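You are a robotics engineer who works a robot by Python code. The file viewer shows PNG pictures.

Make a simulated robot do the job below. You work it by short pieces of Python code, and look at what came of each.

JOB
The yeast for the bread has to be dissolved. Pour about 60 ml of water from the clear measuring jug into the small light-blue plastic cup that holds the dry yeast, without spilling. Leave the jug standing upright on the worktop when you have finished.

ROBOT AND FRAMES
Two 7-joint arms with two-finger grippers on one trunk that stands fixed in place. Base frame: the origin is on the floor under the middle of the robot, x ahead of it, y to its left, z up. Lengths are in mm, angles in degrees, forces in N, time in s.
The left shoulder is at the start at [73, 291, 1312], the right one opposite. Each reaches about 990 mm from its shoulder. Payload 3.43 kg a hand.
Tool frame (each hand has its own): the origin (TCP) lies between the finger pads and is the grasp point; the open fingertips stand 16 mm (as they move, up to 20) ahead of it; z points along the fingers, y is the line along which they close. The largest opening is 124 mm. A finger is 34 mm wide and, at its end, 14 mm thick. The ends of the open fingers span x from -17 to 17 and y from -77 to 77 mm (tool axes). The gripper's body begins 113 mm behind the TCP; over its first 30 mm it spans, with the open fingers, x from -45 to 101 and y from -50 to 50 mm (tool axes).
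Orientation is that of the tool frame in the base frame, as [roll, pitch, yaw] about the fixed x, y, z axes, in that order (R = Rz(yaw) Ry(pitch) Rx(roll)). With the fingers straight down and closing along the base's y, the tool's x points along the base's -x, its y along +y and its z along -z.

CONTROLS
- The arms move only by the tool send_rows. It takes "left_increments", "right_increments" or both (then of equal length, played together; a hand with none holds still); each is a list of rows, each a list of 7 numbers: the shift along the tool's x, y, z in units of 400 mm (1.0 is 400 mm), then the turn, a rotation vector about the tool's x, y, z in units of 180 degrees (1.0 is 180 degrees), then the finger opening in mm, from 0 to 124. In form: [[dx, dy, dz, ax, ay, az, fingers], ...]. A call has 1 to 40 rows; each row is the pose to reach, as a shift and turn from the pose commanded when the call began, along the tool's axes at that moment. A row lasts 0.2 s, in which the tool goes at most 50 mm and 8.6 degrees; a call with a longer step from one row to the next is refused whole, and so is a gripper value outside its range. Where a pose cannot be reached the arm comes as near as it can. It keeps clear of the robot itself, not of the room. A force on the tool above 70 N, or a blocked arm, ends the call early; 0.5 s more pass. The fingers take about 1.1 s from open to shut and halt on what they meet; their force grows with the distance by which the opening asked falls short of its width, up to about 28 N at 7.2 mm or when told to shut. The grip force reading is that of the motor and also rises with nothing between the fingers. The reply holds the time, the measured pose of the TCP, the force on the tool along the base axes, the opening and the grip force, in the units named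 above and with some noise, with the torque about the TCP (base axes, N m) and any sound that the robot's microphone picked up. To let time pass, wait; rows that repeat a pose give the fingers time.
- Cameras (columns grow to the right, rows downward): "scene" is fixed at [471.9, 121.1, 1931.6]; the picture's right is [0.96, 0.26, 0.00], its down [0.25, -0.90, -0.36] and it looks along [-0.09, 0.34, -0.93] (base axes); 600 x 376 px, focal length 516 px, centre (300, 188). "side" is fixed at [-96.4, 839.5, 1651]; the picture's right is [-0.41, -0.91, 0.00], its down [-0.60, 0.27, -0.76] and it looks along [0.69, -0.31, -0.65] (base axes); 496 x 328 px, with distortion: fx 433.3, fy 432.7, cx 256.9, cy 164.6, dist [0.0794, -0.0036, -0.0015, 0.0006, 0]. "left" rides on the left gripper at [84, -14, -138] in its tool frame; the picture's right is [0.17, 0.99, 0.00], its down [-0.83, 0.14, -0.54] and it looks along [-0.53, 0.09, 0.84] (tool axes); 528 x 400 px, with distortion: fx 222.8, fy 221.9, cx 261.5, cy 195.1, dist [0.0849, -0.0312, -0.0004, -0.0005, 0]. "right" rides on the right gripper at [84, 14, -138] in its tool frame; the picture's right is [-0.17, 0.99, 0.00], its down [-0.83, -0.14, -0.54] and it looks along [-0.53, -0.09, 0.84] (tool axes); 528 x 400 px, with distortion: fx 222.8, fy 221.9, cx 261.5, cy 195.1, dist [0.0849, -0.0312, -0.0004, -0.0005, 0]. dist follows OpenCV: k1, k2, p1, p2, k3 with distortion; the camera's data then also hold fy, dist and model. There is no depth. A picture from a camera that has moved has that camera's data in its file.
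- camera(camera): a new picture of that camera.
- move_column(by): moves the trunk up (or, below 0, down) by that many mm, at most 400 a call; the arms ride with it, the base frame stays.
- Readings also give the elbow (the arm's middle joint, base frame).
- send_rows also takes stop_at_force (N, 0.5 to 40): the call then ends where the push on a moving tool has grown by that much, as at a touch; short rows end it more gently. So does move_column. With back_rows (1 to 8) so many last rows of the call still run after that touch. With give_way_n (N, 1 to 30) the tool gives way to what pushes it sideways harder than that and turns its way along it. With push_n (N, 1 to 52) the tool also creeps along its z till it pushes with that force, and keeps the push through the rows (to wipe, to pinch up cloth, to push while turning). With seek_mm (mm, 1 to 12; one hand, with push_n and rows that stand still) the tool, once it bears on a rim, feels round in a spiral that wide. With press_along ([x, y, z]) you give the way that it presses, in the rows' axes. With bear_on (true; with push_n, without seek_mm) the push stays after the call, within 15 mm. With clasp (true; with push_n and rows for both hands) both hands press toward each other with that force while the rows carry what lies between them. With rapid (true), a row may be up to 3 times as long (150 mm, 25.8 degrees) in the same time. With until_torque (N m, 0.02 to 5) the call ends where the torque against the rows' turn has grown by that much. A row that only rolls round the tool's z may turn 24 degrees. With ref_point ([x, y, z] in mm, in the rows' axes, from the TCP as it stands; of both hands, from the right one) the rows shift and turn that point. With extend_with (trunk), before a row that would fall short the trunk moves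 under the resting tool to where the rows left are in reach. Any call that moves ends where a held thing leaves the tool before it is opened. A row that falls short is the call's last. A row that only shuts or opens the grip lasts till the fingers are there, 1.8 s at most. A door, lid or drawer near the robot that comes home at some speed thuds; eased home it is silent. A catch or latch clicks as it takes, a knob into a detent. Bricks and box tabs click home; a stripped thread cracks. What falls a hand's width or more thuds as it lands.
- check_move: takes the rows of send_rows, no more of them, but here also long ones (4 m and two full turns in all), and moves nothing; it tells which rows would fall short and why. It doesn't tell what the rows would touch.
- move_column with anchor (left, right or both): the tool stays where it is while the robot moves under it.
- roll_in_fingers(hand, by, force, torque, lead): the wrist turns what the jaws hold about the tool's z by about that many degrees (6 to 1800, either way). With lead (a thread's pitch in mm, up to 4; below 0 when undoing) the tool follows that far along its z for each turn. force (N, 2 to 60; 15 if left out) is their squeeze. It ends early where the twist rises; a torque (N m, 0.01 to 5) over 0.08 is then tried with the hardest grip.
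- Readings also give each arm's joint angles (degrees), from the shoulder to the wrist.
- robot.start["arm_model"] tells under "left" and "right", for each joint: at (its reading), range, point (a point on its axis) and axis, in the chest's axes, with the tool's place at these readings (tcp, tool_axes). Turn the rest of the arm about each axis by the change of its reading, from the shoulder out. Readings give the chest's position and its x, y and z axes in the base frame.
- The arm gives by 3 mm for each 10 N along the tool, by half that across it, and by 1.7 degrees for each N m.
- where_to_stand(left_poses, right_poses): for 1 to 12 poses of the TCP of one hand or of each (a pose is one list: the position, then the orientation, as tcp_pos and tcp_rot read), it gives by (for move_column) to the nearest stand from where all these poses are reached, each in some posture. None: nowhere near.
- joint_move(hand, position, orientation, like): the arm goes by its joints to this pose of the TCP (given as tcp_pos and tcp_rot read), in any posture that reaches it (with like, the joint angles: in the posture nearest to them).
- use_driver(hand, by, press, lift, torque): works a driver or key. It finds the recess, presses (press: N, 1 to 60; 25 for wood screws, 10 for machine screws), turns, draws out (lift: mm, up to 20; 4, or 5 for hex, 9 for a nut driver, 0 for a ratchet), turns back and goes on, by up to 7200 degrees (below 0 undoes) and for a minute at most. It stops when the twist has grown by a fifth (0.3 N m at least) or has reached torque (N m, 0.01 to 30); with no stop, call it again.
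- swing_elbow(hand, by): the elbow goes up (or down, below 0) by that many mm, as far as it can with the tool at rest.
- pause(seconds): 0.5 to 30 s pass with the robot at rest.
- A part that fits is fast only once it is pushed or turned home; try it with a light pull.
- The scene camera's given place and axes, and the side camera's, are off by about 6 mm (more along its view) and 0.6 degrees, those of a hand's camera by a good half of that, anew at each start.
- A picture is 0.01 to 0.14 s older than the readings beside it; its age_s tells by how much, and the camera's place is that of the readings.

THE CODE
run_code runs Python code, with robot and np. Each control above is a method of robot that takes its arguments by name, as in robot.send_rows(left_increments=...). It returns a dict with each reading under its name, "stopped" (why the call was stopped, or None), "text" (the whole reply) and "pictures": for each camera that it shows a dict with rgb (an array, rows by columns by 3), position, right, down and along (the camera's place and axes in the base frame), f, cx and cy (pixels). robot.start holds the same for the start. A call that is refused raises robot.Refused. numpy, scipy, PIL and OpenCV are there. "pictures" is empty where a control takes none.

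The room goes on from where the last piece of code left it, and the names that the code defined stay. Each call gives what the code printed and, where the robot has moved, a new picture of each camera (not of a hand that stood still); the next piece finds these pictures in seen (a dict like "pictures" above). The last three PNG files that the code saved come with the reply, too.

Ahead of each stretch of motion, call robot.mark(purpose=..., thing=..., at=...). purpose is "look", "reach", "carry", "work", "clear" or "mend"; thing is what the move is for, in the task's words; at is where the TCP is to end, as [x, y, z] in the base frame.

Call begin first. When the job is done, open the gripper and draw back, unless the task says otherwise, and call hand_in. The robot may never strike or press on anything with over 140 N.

Request:
begin()

```text
The code runs in /workdir/runs/start0.
time_s: 0.0
left_tcp_pos: [376.0, 455.4, 1276.8]
left_tcp_rot: [-179.9, 0.0, -179.9]
left_ft_force: [-0.5, -0.2, 0.9]
left_wrist_torque: [-0.02, 0.02, -0.03]
left_width: 124.1
left_gripper_force: 0.0
left_joint angles: [27.1, 134.7, 20.2, 121.2, -77.8, 47.5, 134.7]
left_elbow: [99.3, 559.2, 1590.6]
right_tcp_pos: [428.6, 65.6, 1256.5]
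right_tcp_rot: [180.0, 0.1, 180.0]
right_ft_force: [-0.3, -0.5, -0.2]
right_wrist_torque: [-0.02, 0.0, -0.01]
right_width: 124.1
right_gripper_force: 0.1
right_joint angles: [161.4, -6.3, -97.4, 89.0, -77.2, 45.1, -172.5]
right_elbow: [343.8, -217.4, 1576.6]
trunk travel left (down, up): [-467.0, 124.0]
chest position: [54.4, 0.2, 1319.9]
chest axes: [[0.8977, 0.0004, -0.4407], [-0.0004, 1.0, 0.0], [0.4407, 0.0002, 0.8977]]
at 0 s; pictures: scene, right, left, side
```

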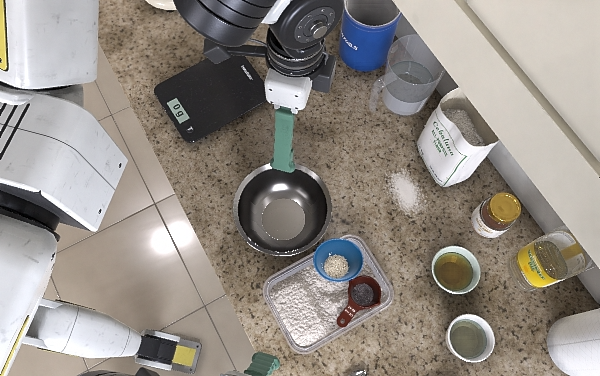

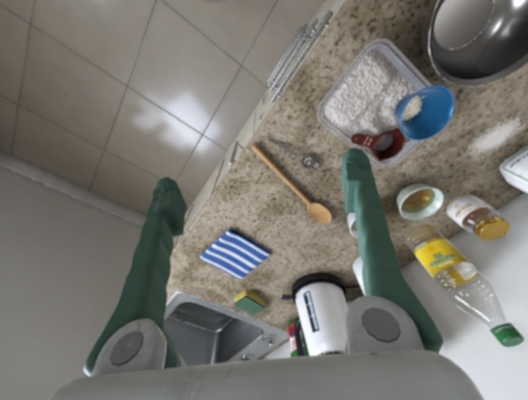

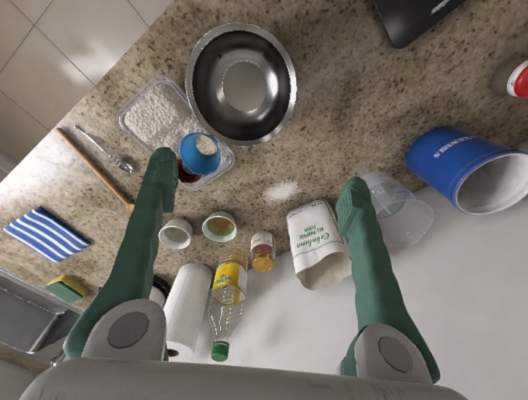

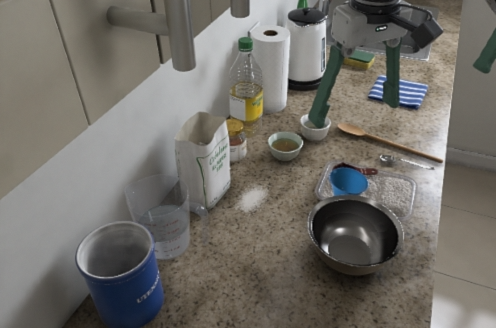

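```python
import cv2, json
from PIL import Image
S=robot.start
print(S.keys())
for k,p in S['pictures'].items():
    print(k,{a:(b if a!='rgb' else b.shape) for a,b in p.items()})
print(S['arm_model'])
def crop(p,box,scale,name,grid=None):
    x0,y0,x1,y1=box
    im=cv2.resize(p['rgb'][y0:y1,x0:x1],None,fx=scale,fy=scale,interpolation=cv2.INTER_CUBIC)
    im=np.ascontiguousarray(im)
    if grid:
        for x in range((x0//grid+1)*grid,x1,grid):
            X=int((x-x0+0.5)*scale); cv2.line(im,(X,0),(X,8),(255,0,0),1); cv2.putText(im,str(x),(X-10,20),0,0.35,(255,0,0),1)
        for y in range((y0//grid+1)*grid,y1,grid):
            Y=int((y-y0+0.5)*scale); cv2.line(im,(0,Y),(8,Y),(255,0,0),1); cv2.putText(im,str(y),(10,Y+4),0,0.35,(255,0,0),1)
    Image.fromarray(im).save(name)
P=S['pictures']
crop(P['scene'],(340,10,470,140),7,'a.png',10)
crop(P['side'],(100,150,230,280),7,'b.png',10)
crop(P['left'],(330,140,460,270),7,'c.png',10)
```

```text
dict_keys(['stopped', 'text', 'time_s', 'left_tcp_pos', 'left_tcp_rot', 'left_ft_force', 'left_wrist_torque', 'left_width', 'left_gripper_force', 'left_joint angles', 'left_elbow', 'right_tcp_pos', 'right_tcp_rot', 'right_ft_force', 'right_wrist_torque', 'right_width', 'right_gripper_force', 'right_joint angles', 'right_elbow', 'trunk travel left (down, up)', 'chest position', 'chest axes', 'pictures', 'arm_model'])
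scene {'position': array([ 471.9,  121.1, 1931.6]), 'right': array([0.9648, 0.2631, 0.    ]), 'down': array([ 0.2457, -0.901 , -0.3575]), 'along': array([-0.0941,  0.3449, -0.9339]), 'f': 516.5, 'cx': 300.0, 'cy': 188.0, 'age_s': 0.053, 'rgb': (376, 600, 3)}
right {'position': array([ 345. ,   78.8, 1394.3]), 'right': array([1.643e-01, 9.864e-01, 3.000e-04]), 'down': array([ 0.8309, -0.1384,  0.5389]), 'along': array([ 0.5316, -0.0882, -0.8424]), 'f': 222.8, 'cx': 261.5, 'cy': 195.1, 'fy': 221.9, 'dist': array([ 0.0849, -0.0312, -0.0004, -0.0005,  0.    ]), 'model': 'radial', 'age_s': 0.023, 'rgb': (400, 528, 3)}
left {'position': array([ 293.9,  440.9, 1414.2]), 'right': array([-1.664e-01,  9.860e-01, -9.000e-04]), 'down': array([0.8306, 0.1406, 0.5389]), 'along': array([ 0.5315,  0.089 , -0.8423]), 'f': 222.8, 'cx': 261.5, 'cy': 195.1, 'fy': 221.9, 'dist': array([ 0.0849, -0.0312, -0.0004, -0.0005,  0.    ]), 'model': 'radial', 'age_s': 0.026, 'rgb': (400, 528, 3)}
side {'position': array([ -96.4,  839.5, 1651. ]), 'right': array([-0.4084, -0.9128,  0.    ]), 'down': array([-0.5978,  0.2675, -0.7557]), 'along': array([ 0.6898, -0.3086, -0.6549]), 'f': 433.3, 'cx': 256.9, 'cy': 164.6, 'fy': 432.7, 'dist': array([ 0.0794, -0.0036, -0.0015,  0.0006,  0.    ]), 'model': 'radial', 'age_s': 0.073, 'rgb': (328, 496, 3)}
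{'left': {'at': [27.09, 134.71, 20.19, 121.19, -77.8, 47.48, 134.66], 'range': [[-66.0, 170.0], [-23.0, 147.0], [-147.0, 147.0], [2.0, 144.0], [-84.0, 84.0], [-115.0, 115.0], [-172.0, 172.0]], 'point': [[20.0, 216.0, 0.0], [20.0, 291.0, 0.0], [-17.0, 373.0, 72.3], [-80.1, 556.6, 261.8], [139.1, 413.8, 352.4], [200.3, 455.9, 322.0], [224.6, 455.8, 272.7]], 'axis': [[0.0, -1.0, 0.0], [0.8903, 0.0, 0.4554], [0.3204, -0.7106, -0.6264], [0.611, 0.6603, -0.4366], [-0.1007, -0.4822, -0.8702], [-0.6384, 0.7022, -0.3152], [-0.4415, 0.0014, 0.8973]], 'slides': [False, False, False, False, False, False, False], 'tcp': [308.5, 455.5, 102.2], 'tool_axes': [[-0.8973, -0.0011, -0.4415], [-0.0003, 1.0, -0.0018], [0.4415, -0.0014, -0.8973]]}, 'right': {'at': [161.4, -6.32, -97.41, 89.0, -77.23, 45.13, -172.46], 'range': [[-66.0, 170.0], [-23.0, 147.0], [-147.0, 147.0], [2.0, 144.0], [-84.0, 84.0], [-115.0, 115.0], [-172.0, 172.0]], 'point': [[20.0, -216.1, 0.0], [20.0, -291.0, 0.0], [56.6, -278.3, 108.7], [144.8, -217.0, 357.8], [180.5, 57.5, 353.0], [256.1, 65.0, 327.0], [280.3, 65.0, 277.6]], 'axis': [[0.0, -1.0, 0.0], [0.9478, 0.0, -0.3189], [0.317, 0.1101, 0.942], [-0.9444, 0.1282, 0.3028], [0.3154, 0.0928, 0.9444], [-0.1181, 0.9913, -0.058], [0.4407, 0.0, -0.8977]], 'slides': [False, False, False, False, False, False, False], 'tcp': [364.0, 65.0, 107.1], 'tool_axes': [[-0.8977, -0.0003, -0.4407], [-0.0003, 1.0, -0.0001], [0.4407, 0.0, -0.8977]]}}
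at 0 s; pictures: a.png, b.png, c.png
```

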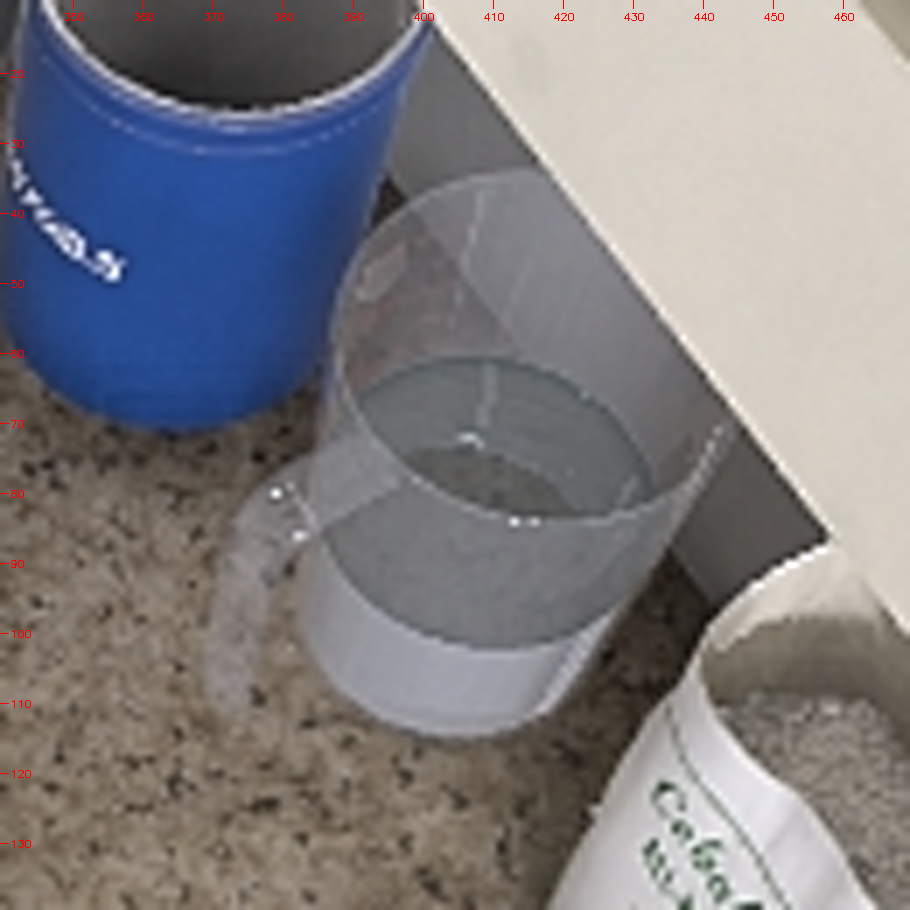

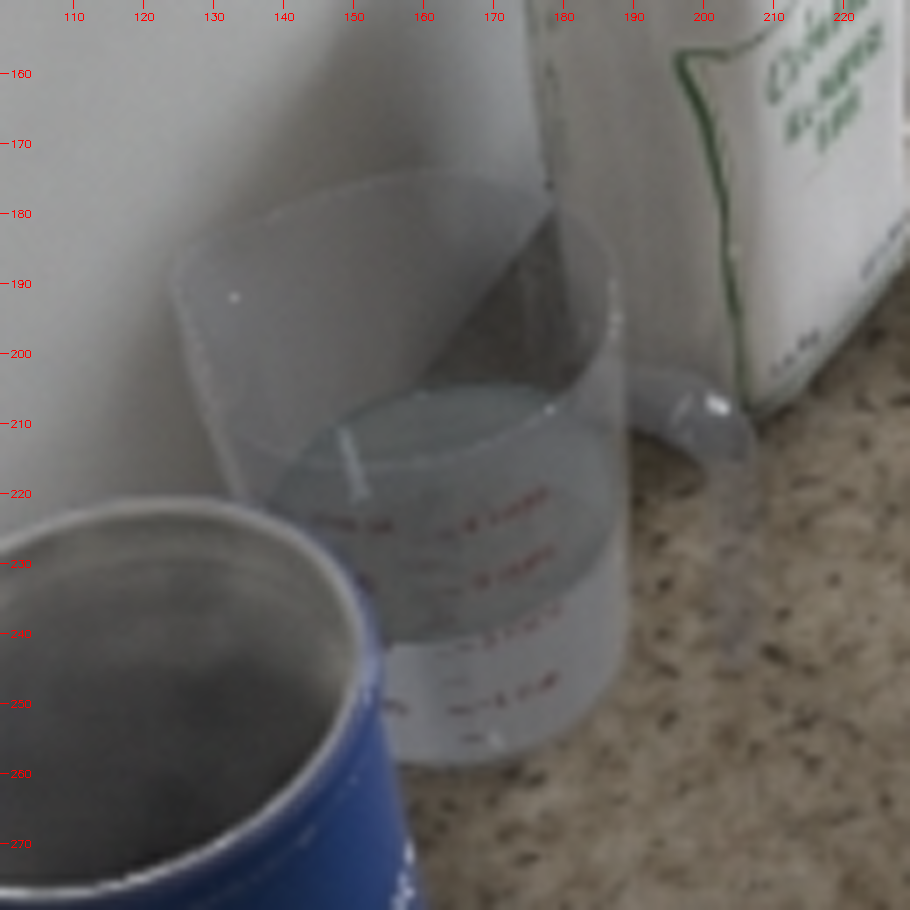

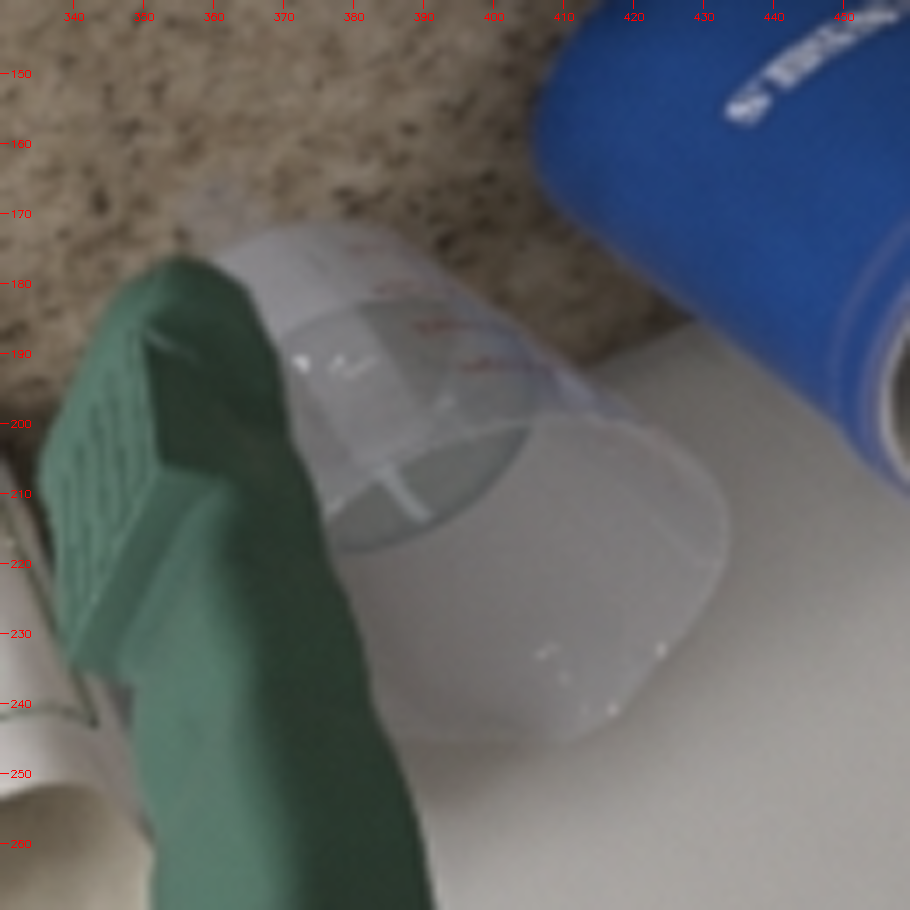

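```python
def avg(cam,n=8):
    ps=[robot.camera(camera=cam)['pictures'][cam] for i in range(n)]
    p=dict(ps[-1]); p['rgbf']=np.mean([q['rgb'].astype(float) for q in ps],0); p['rgb']=np.clip(p['rgbf']+.5,0,255).astype(np.uint8)
    for k in ['position','right','down','along']:
        p[k]=np.mean([q[k] for q in ps],0)
    return p
A={c:avg(c) for c in ['scene','side','left','right']}
crop(A['scene'],(255,220,405,370),6,'a.png',10)
crop(A['side'],(295,145,425,275),7,'b.png',10)
crop(A['left'],(110,70,250,210),6,'c.png',10)
print(robot.camera(camera='scene')['text'])
```

```text
taken
at 0 s; pictures: a.png, b.png, c.png
```

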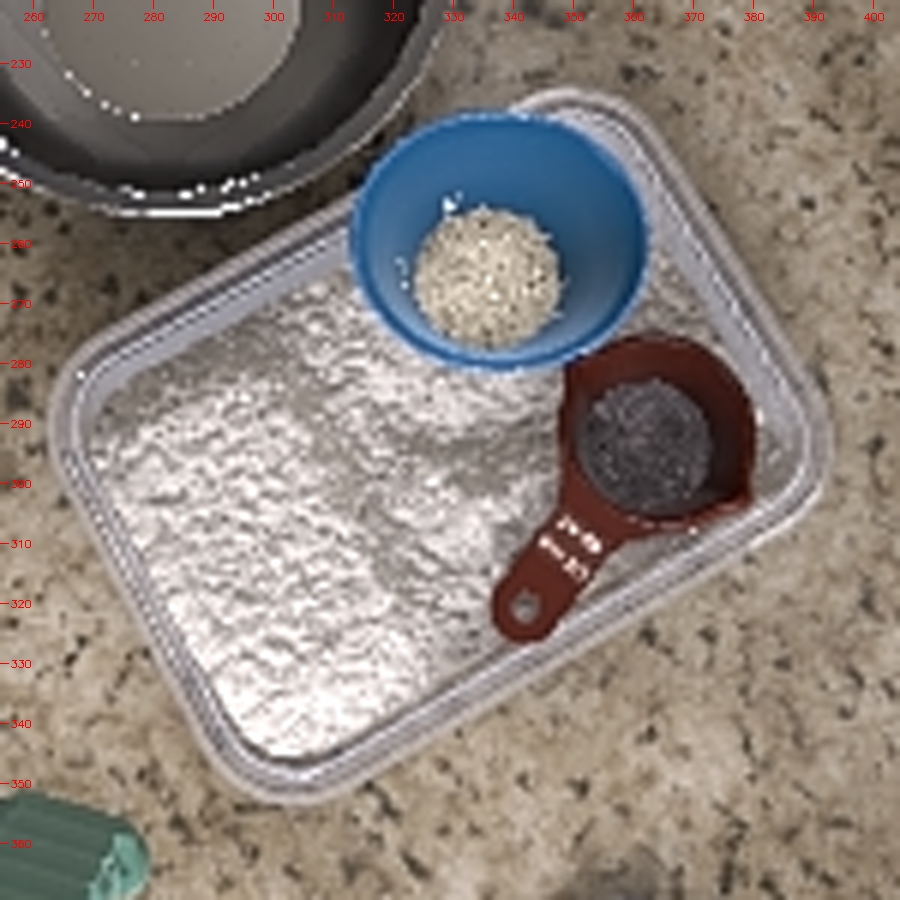

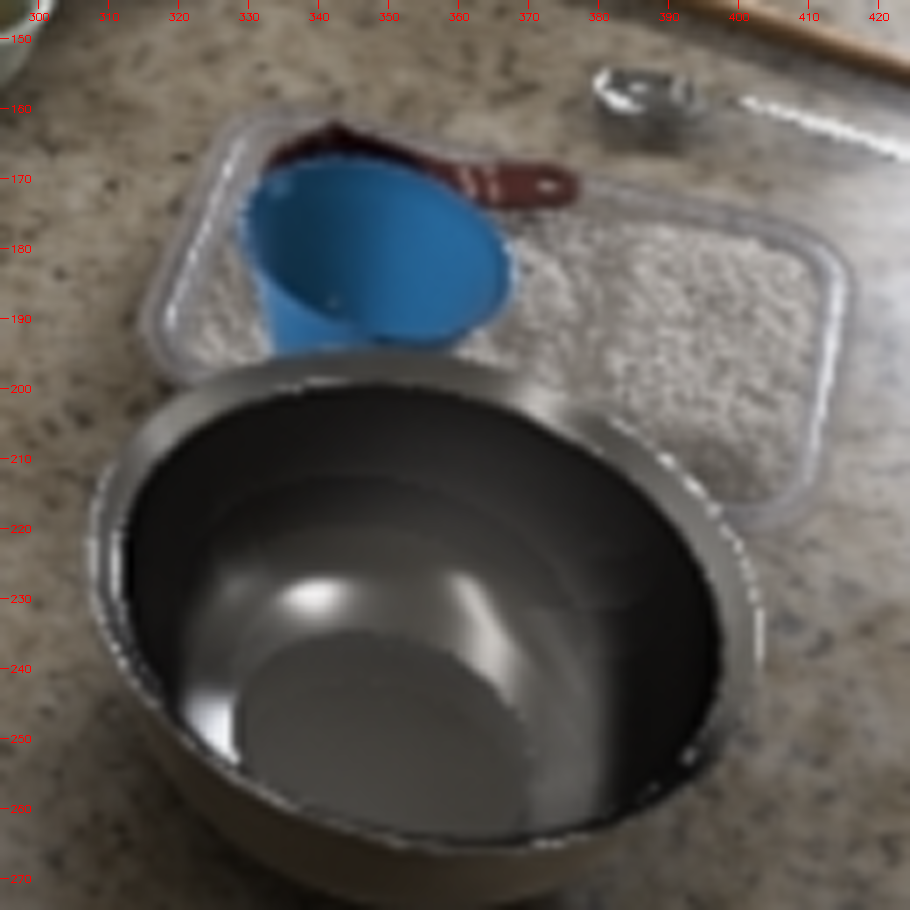

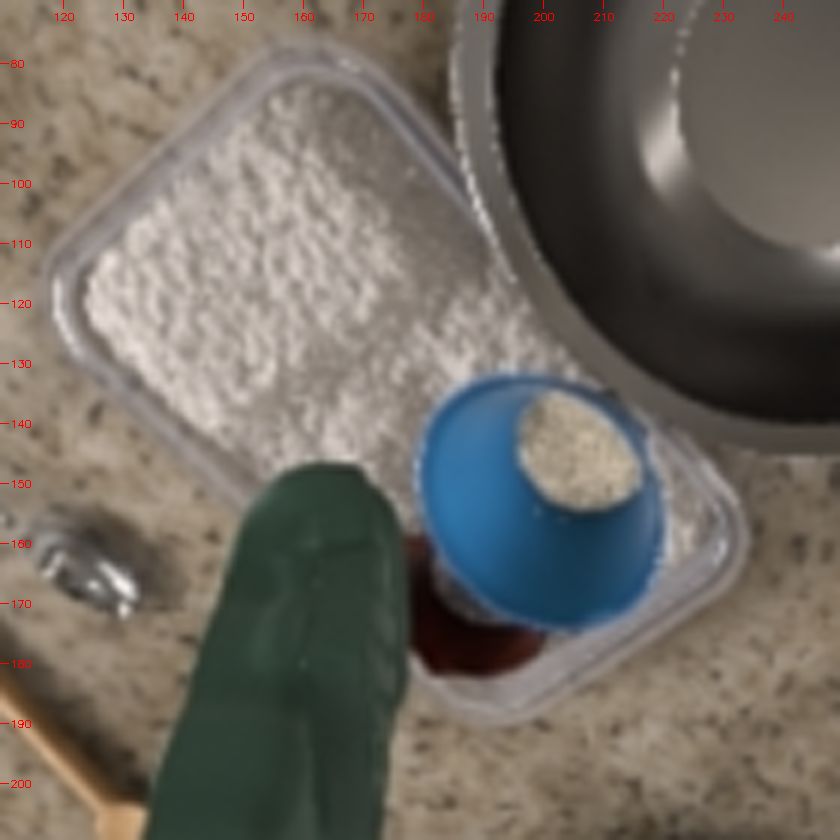

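```python
from scipy.spatial.transform import Rotation as Rot
from scipy.optimize import least_squares
def KD(p):
    K=np.array([[p['f'],0,p['cx']],[0,p.get('fy',p['f']),p['cy']],[0,0,1.]])
    return K,np.array(p.get('dist',np.zeros(5)),float)
def Rc(p):
    M=np.array([p['right'],p['down'],p['along']],float)
    u,s,vt=np.linalg.svd(M); return u@vt
def proj(p,X):
    X=np.asarray(X,float); sh=X.shape[:-1]
    Xc=(X.reshape(-1,3)-p['position'])@Rc(p).T
    K,d=KD(p); x=Xc[:,0]/Xc[:,2]; y=Xc[:,1]/Xc[:,2]; r2=x*x+y*y
    r2c=np.minimum(r2,2.6)
    f=1+d[0]*r2c+d[1]*r2c**2
    xd=x*f+2*d[2]*x*y+d[3]*(r2+2*x*x); yd=y*f+d[2]*(r2+2*y*y)+2*d[3]*x*y
    uv=np.stack([K[0,0]*xd+K[0,2],K[1,1]*yd+K[1,2]],-1)
    uv[Xc[:,2]<=1]=-1e4
    return uv.reshape(sh+(2,))
def ray(p,uv):
    K,d=KD(p); uv=np.asarray(uv,float).reshape(-1,1,2)
    n=cv2.undistortPointsIter(uv,K,d,None,None,(cv2.TERM_CRITERIA_COUNT,40,1e-9)).reshape(-1,2)
    v=np.c_[n,np.ones(len(n))]@Rc(p); return v/np.linalg.norm(v,axis=1)[:,None]
def onz(p,uv,z):
    v=ray(p,uv); t=(z-p['position'][2])/v[:,2]; return p['position']+v*t[:,None]
def tri(obs):
    M=np.zeros((3,3)); b=np.zeros(3)
    for p,uv in obs:
        v=ray(p,uv)[0]; Q=np.eye(3)-np.outer(v,v); M+=Q; b+=Q@p['position']
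    X=np.linalg.solve(M,b)
    return X,[np.round(proj(p,X)-uv,1) for p,uv in obs]
np.set_printoptions(precision=2,suppress=True,linewidth=160)
print('flour spot',tri([(A['scene'],(406,192)),(A['side'],(253,198)),(A['left'],(281,190)),(A['right'],(497,135))]))
print('cup',tri([(A['scene'],(337.5,259.3)),(A['side'],(348.5,180.5)),(A['left'],(199.5,153)),(A['right'],(425,113))]))
print('yeast',tri([(A['scene'],(335.7,265.7)),(A['left'],(206,144.5))]))
def ortho(p,z,xr=(100,1000),yr=(-100,1100),res=1.5,key='rgb'):
    xs=np.arange(xr[1],xr[0],-res); ys=np.arange(yr[1],yr[0],-res)
    X,Y=np.meshgrid(xs,ys,indexing='ij')
    uv=proj(p,np.stack([X,Y,np.full_like(X,z)],-1)).astype(np.float32)
    return cv2.remap(p[key],uv[...,0],uv[...,1],cv2.INTER_CUBIC)
crop(A['scene'],(0,0,600,376),2,'a.png',50)
crop(A['side'],(0,0,496,328),2.5,'b.png',50)
crop(A['left'],(0,0,528,400),2.3,'c.png',50)
```

```text
flour spot (array([586.91, 546.41, 904.65]), [array([-0.9,  1.8]), array([-0.8, -1.6]), array([ 1.4, -1. ]), array([-0.2,  0.3])])
cup (array([485.53, 348.64, 974.36]), [array([1.3, 3.4]), array([ 0.3, -1.9]), array([ 2.7, -1.7]), array([ 2.2, -1.8])])
yeast (array([481.92, 349.44, 942.31]), [array([ 0.3, -0.1]), array([-0.2, -0.2])])
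at 0 s; pictures: a.png, b.png, c.png
```

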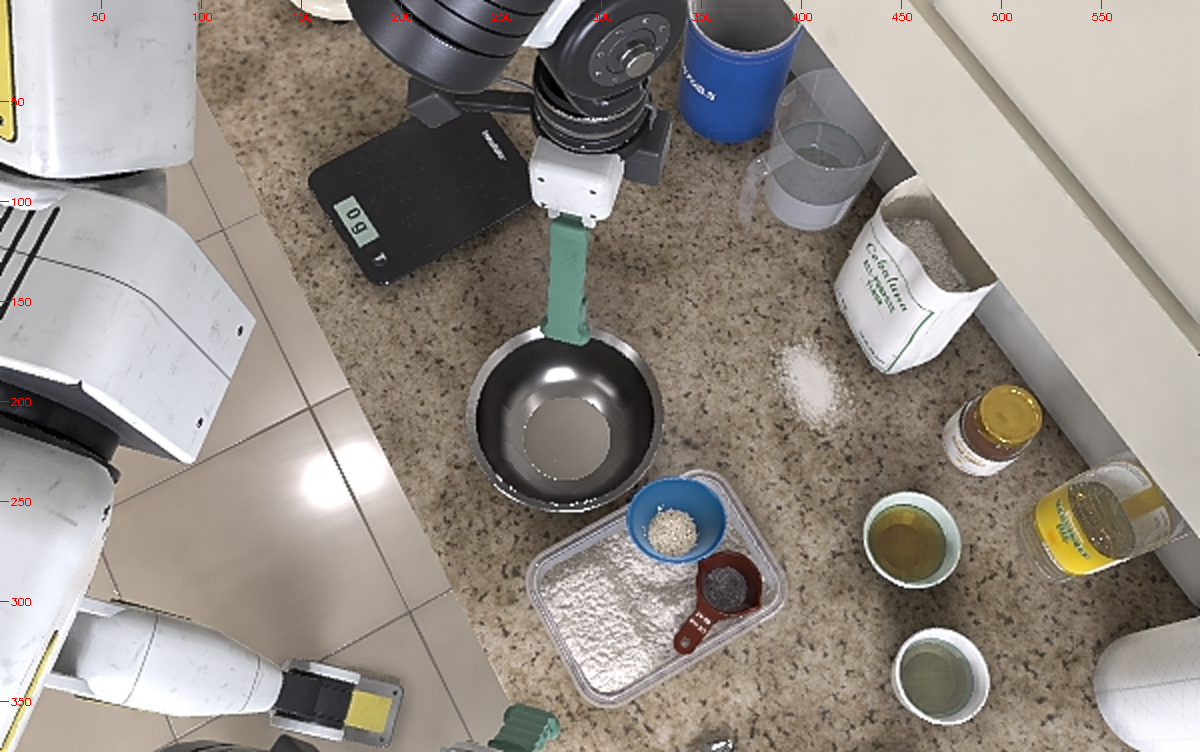

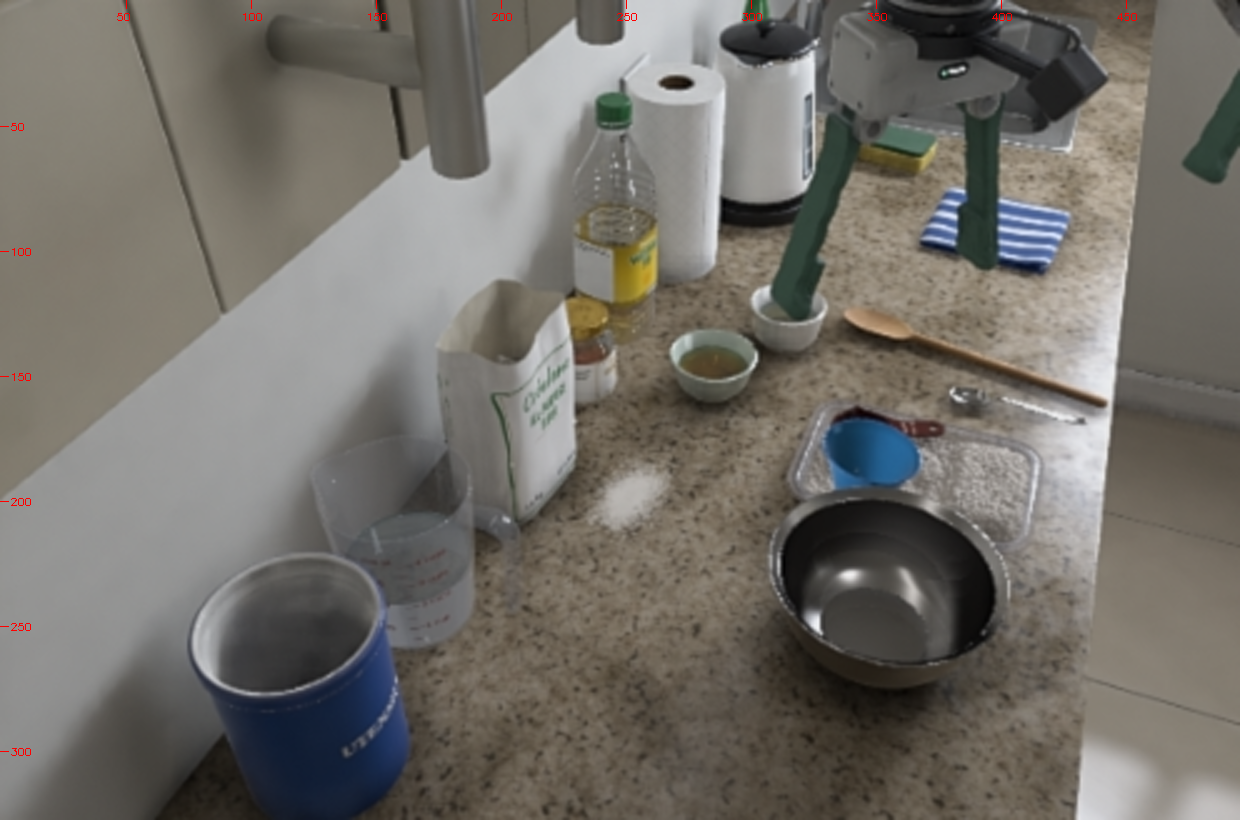

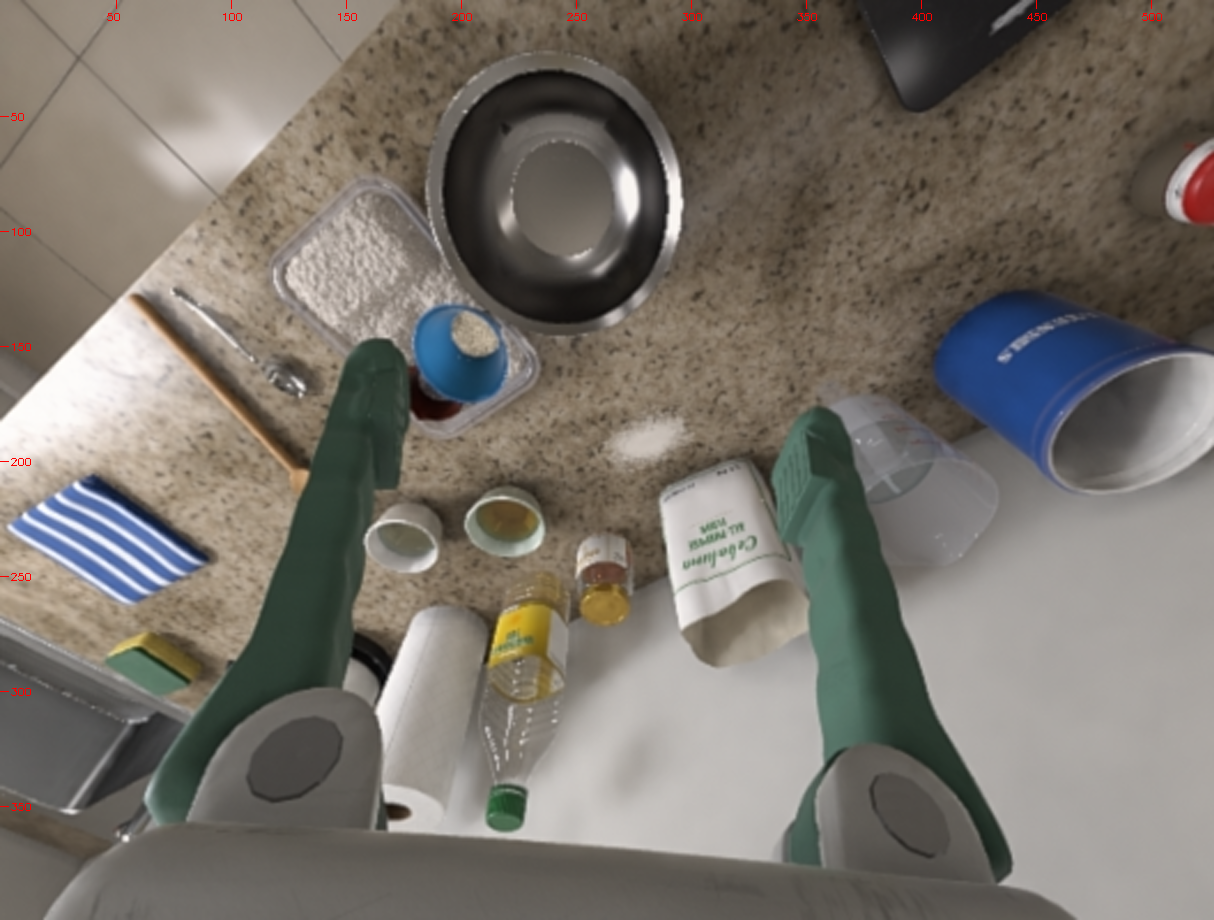

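```python
XR=(0,1000);YR=(-150,1050);RES=1.5
O={c:ortho(A[c],905,XR,YR,RES) for c in A}
Image.fromarray(np.hstack([O['scene'],O['left']])).save('a.png')
Image.fromarray(np.hstack([O['side'],O['right']])).save('b.png')
```

```text
at 0 s; pictures: a.png, b.png
```

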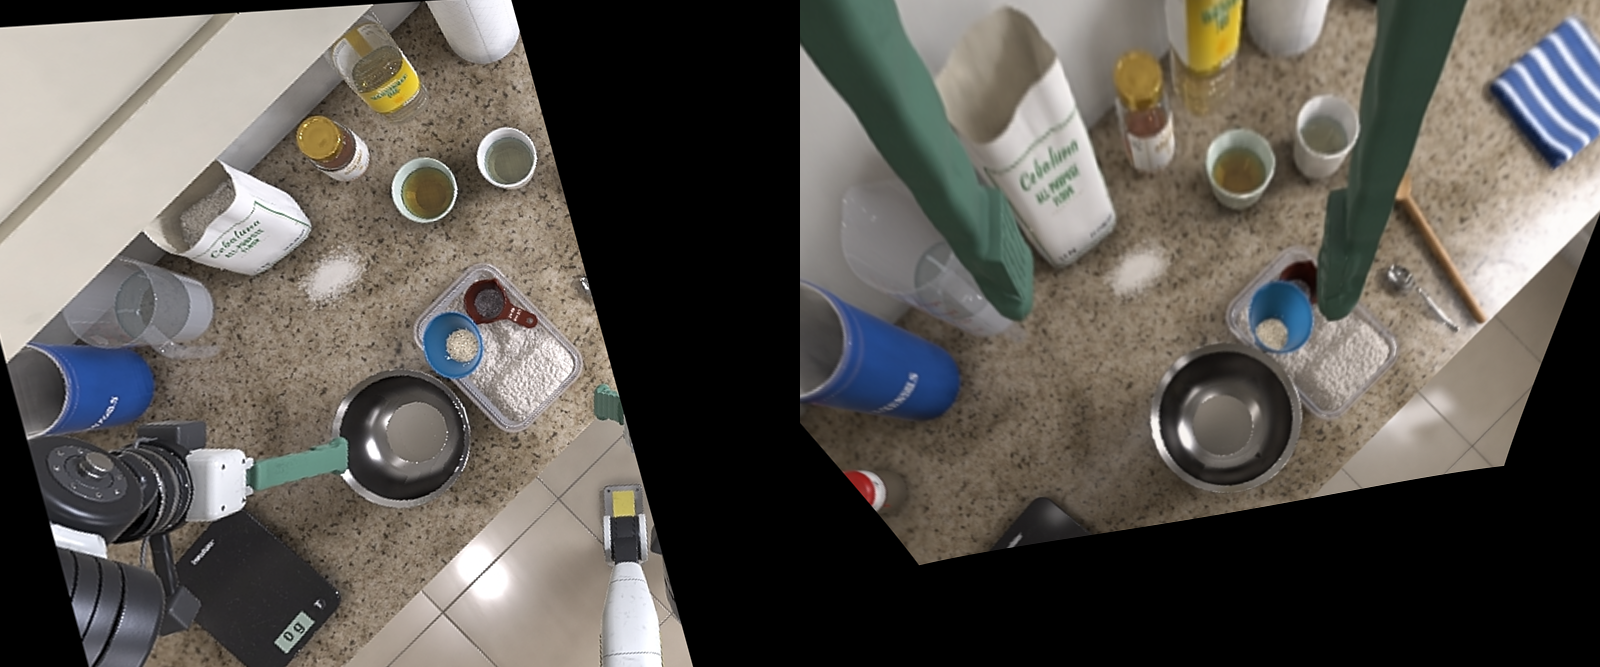

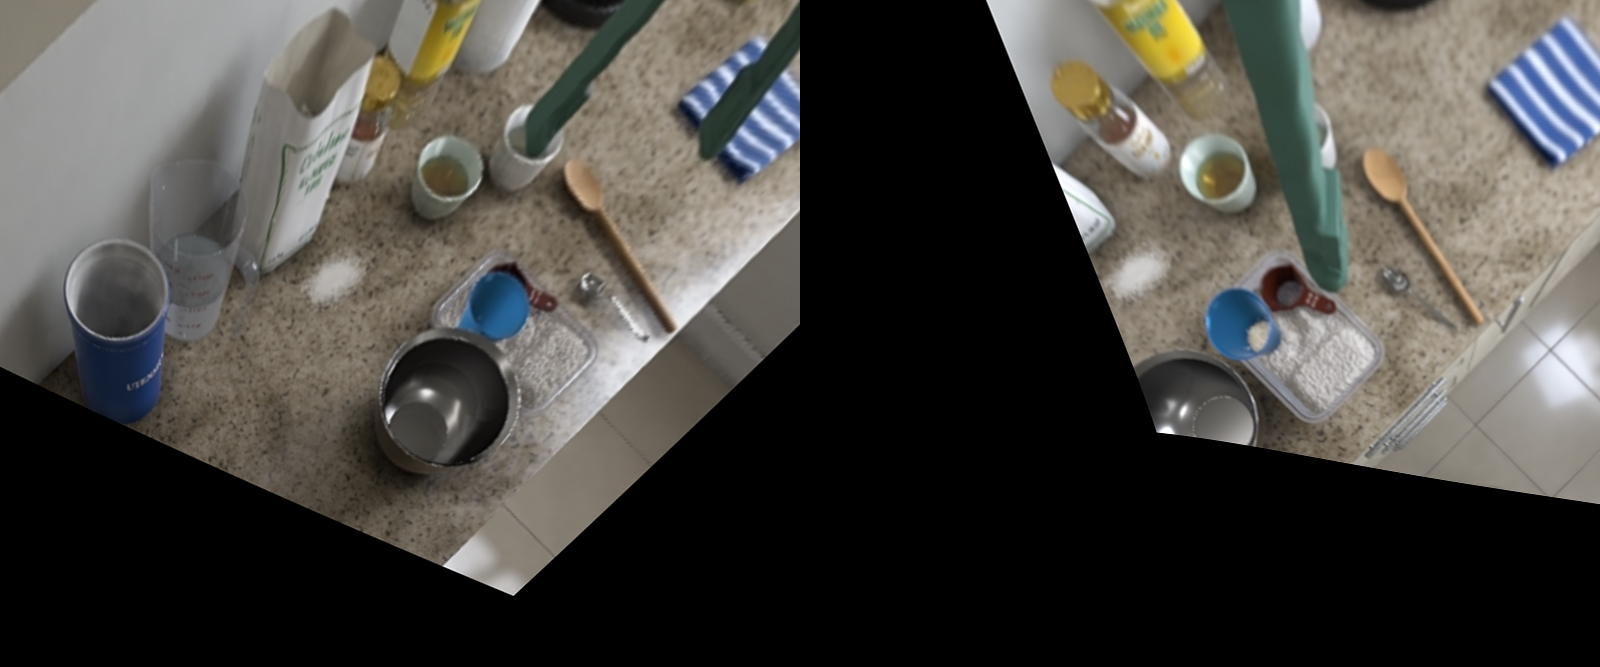

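```python
def bp(im,s1=1.5,s2=7):
    g=cv2.cvtColor(im,cv2.COLOR_RGB2GRAY).astype(np.float32); g=np.log(g+10)
    return cv2.GaussianBlur(g,(0,0),s1)-cv2.GaussianBlur(g,(0,0),s2)
def granite(im):
    f=cv2.GaussianBlur(im.astype(np.float32),(0,0),2)+1
    r=f[...,0]/f[...,2]; g=f[...,1]/f[...,2]
    return ((r>1.1)&(r<1.62)&(g>1.04)&(g<1.42)&(f[...,0]>f[...,1]*1.04)&(f[...,0]>40))
def match(pa,pb,z,h=14,s=12,step=14,thr=0.72,XR=XR,YR=YR,RES=RES):
    oa=ortho(pa,z,XR,YR,RES); ob=ortho(pb,z,XR,YR,RES)
    a=bp(oa); b=bp(ob); ma=granite(oa); mb=granite(ob); out=[]
    for i in range(h+s,a.shape[0]-h-s,step):
        for j in range(h+s,a.shape[1]-h-s,step):
            if ma[i-h:i+h+1,j-h:j+h+1].mean()<.96 or mb[i-h:i+h+1,j-h:j+h+1].mean()<.96: continue
            r=cv2.matchTemplate(b[i-h-s:i+h+s+1,j-h-s:j+h+s+1],a[i-h:i+h+1,j-h:j+h+1],cv2.TM_CCOEFF_NORMED)
            k=np.unravel_index(r.argmax(),r.shape)
            if r.max()<thr or min(k)==0 or max(k)==2*s: continue
            di=k[0]-s+.5*(r[k[0]-1,k[1]]-r[k[0]+1,k[1]])/(r[k[0]-1,k[1]]-2*r[k]+r[k[0]+1,k[1]])
            dj=k[1]-s+.5*(r[k[0],k[1]-1]-r[k[0],k[1]+1])/(r[k[0],k[1]-1]-2*r[k]+r[k[0],k[1]+1])
            Xa=np.array([XR[1]-i*RES,YR[1]-j*RES,z]); Xb=Xa-np.array([di,dj,0])*RES
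            out.append((proj(pa,Xa),proj(pb,Xb),Xa,Xb-Xa))
    return out
MM={}
for a,b in [('scene','left'),('scene','side'),('scene','right'),('left','side'),('left','right'),('side','right')]:
    m=match(A[a],A[b],905); MM[a,b]=m
    d=np.array([x[3] for x in m]); print(a,b,len(m),np.median(d,0),d.std(0))
def adj(p,x):
    q=dict(p); R=Rot.from_rotvec(np.radians(x[3:6])).as_matrix(); q['position']=p['position']+x[:3]
    M=Rc(p)
    q['right'],q['down'],q['along']=R@M[0],R@M[1],R@M[2]; return q
names=['scene','side','left','right']
def res(x):
    C={n:adj(A[n],x[6*i:6*i+6]) for i,n in enumerate(names)}; z=x[24]; r=[]
    for (a,b),m in MM.items():
        if not m: continue
        ua=np.array([t[0] for t in m]); ub=np.array([t[1] for t in m])
        e=((onz(C[a],ua,z)-onz(C[b],ub,z))[:,:2]/0.8).ravel()
        r.append(np.sign(e)*np.sqrt(np.log1p(e*e)))
    for i,n in enumerate(names):
        s=1 if i<2 else .55
        r.append(x[6*i:6*i+3]/(4*s)); r.append(x[6*i+3:6*i+6]/(.35*s))
    return np.concatenate(r)
sol=least_squares(res,np.r_[np.zeros(24),905.])
print(sol.x[:24].reshape(4,6),sol.x[24],np.median(np.abs(sol.fun)))
print(np.sqrt(np.diag(np.linalg.inv(sol.jac.T@sol.jac))))
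C={n:adj(A[n],sol.x[6*i:6*i+6]) for i,n in enumerate(names)}; ZT=sol.x[24]
print('cup',tri([(C['scene'],(337.5,259.3)),(C['side'],(348.5,180.5)),(C['left'],(199.5,153)),(C['right'],(425,113))]))
```

```text
scene left 192 [ 8.85 -7.53  0.  ] [0.96 1.45 0.  ]
scene side 183 [-2.51 -1.42  0.  ] [3.75 4.01 0.  ]
scene right 50 [ 5.32 -6.67  0.  ] [1.79 1.12 0.  ]
left side 184 [-9.88  5.08  0.  ] [3.81 2.83 0.  ]
left right 135 [-1.62  0.33  0.  ] [1.42 1.86 0.  ]
side right 42 [10.83 -7.73  0.  ] [2.06 2.25 0.  ]
[[ 4.41 -3.38 -7.54 -0.18 -0.19  0.4 ]
 [-2.46 -0.97  0.1  -0.59 -0.37  0.16]
 [-0.23  0.93 -0.21 -0.36  0.26 -0.01]
 [-0.36  0.39  2.46 -0.06  0.2  -0.22]] 907.4586442870187 0.15280256234747114
[1.94 1.87 2.29 0.07 0.07 0.11 2.32 2.65 1.66 0.04 0.03 0.11 1.4  1.48 1.43 0.04 0.04 0.11 1.47 1.67 1.46 0.04 0.05 0.11 2.74]
cup (array([486.54, 343.62, 979.39]), [array([-0.6,  0.6]), array([0.1, 0.1]), array([0.4, 0.5]), array([0.4, 0.1])])
at 0 s; pictures: none, as the robot has not moved
```

```python
def blue_contour(p,c,r=32,sc=6):
    x0,y0=int(c[0]-r),int(c[1]-r)
    im=cv2.resize(p['rgbf'][y0:y0+2*r,x0:x0+2*r].astype(np.float32),None,fx=sc,fy=sc,interpolation=cv2.INTER_CUBIC)
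    m=((im[...,2]-im[...,0])>38).astype(np.uint8)
    cs,_=cv2.findContours(m,cv2.RETR_EXTERNAL,cv2.CHAIN_APPROX_NONE); k=max(cs,key=len).reshape(-1,2)[::8]
    return (k+.5)/sc-.5+[x0,y0]
cc={'scene':(337.5,259.3),'side':(348.5,180.5),'left':(199.5,153),'right':(425,113)}
BC={n:blue_contour(C[n],cc[n],40) for n in cc}
def circ_res(p,uv,c,n,r):
    v=ray(p,uv); t=((c-p['position'])@n)/(v@n); X=p['position']+v*t[:,None]
    return np.linalg.norm(X-c,axis=1)-r
def f(x):
    n=np.array([x[3],x[4],1]); n/=np.linalg.norm(n)
    return np.concatenate([circ_res(C[k],BC[k],x[:3],n,x[5]) for k in BC])
s=least_squares(f,[486,343,979,0,0,42],loss='cauchy',f_scale=.7); print(s.x,np.median(abs(s.fun)))
CUP=s.x.copy()
print('yeast',tri([(C['scene'],(335.7,265.7)),(C['left'],(206,144.5))]))
def circle(c,r,n=(0,0,1),N=72):
    n=np.array(n,float); n/=np.linalg.norm(n); a=np.cross(n,[0,1,0]); a/=np.linalg.norm(a); b=np.cross(n,a)
    t=np.linspace(0,2*np.pi,N+1); return np.array(c)+r*(np.outer(np.cos(t),a)+np.outer(np.sin(t),b))
def view(p,box,scale,curves=(),grid=10,stretch=None,cols=None):
    x0,y0,x1,y1=box
    src=p.get('rgbf',p['rgb']).astype(np.float32)[y0:y1,x0:x1]
    if stretch: src=(src-stretch[0])*255/(stretch[1]-stretch[0])
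    im=np.ascontiguousarray(np.clip(cv2.resize(src,None,fx=scale,fy=scale,interpolation=cv2.INTER_CUBIC),0,255).astype(np.uint8))
    for i,cv in enumerate(curves):
        uv=(proj(p,cv)-[x0,y0]+.5)*scale
        col=cols[i] if cols else (255,255,0)
        for q in uv:
            if abs(q).max()<5000: cv2.circle(im,(int(q[0]),int(q[1])),1,col,-1)
    if grid:
        for x in range((x0//grid+1)*grid,x1,grid):
            X=int((x-x0+0.5)*scale); cv2.line(im,(X,0),(X,8),(255,0,0),1); cv2.putText(im,str(x),(X-10,20),0,0.35,(255,0,0),1)
        for y in range((y0//grid+1)*grid,y1,grid):
            Y=int((y-y0+0.5)*scale); cv2.line(im,(0,Y),(8,Y),(255,0,0),1); cv2.putText(im,str(y),(10,Y+4),0,0.35,(255,0,0),1)
    return im
def sv(im,n): Image.fromarray(im).save(n)
sv(view(C['scene'],(360,25,455,120),10,stretch=(50,190)),'a.png')
sv(view(C['side'],(118,168,218,268),10,stretch=(50,160)),'b.png')
sv(view(C['left'],(345,158,440,253),10,stretch=(60,180)),'c.png')
```

```text
[488.21 345.69 977.45  -0.1    0.01  44.39] 1.1072137918433071
yeast (array([487.32, 344.56, 924.34]), [array([-0.2,  0.1]), array([0.1, 0.2])])
at 0 s; pictures: a.png, b.png, c.png
```

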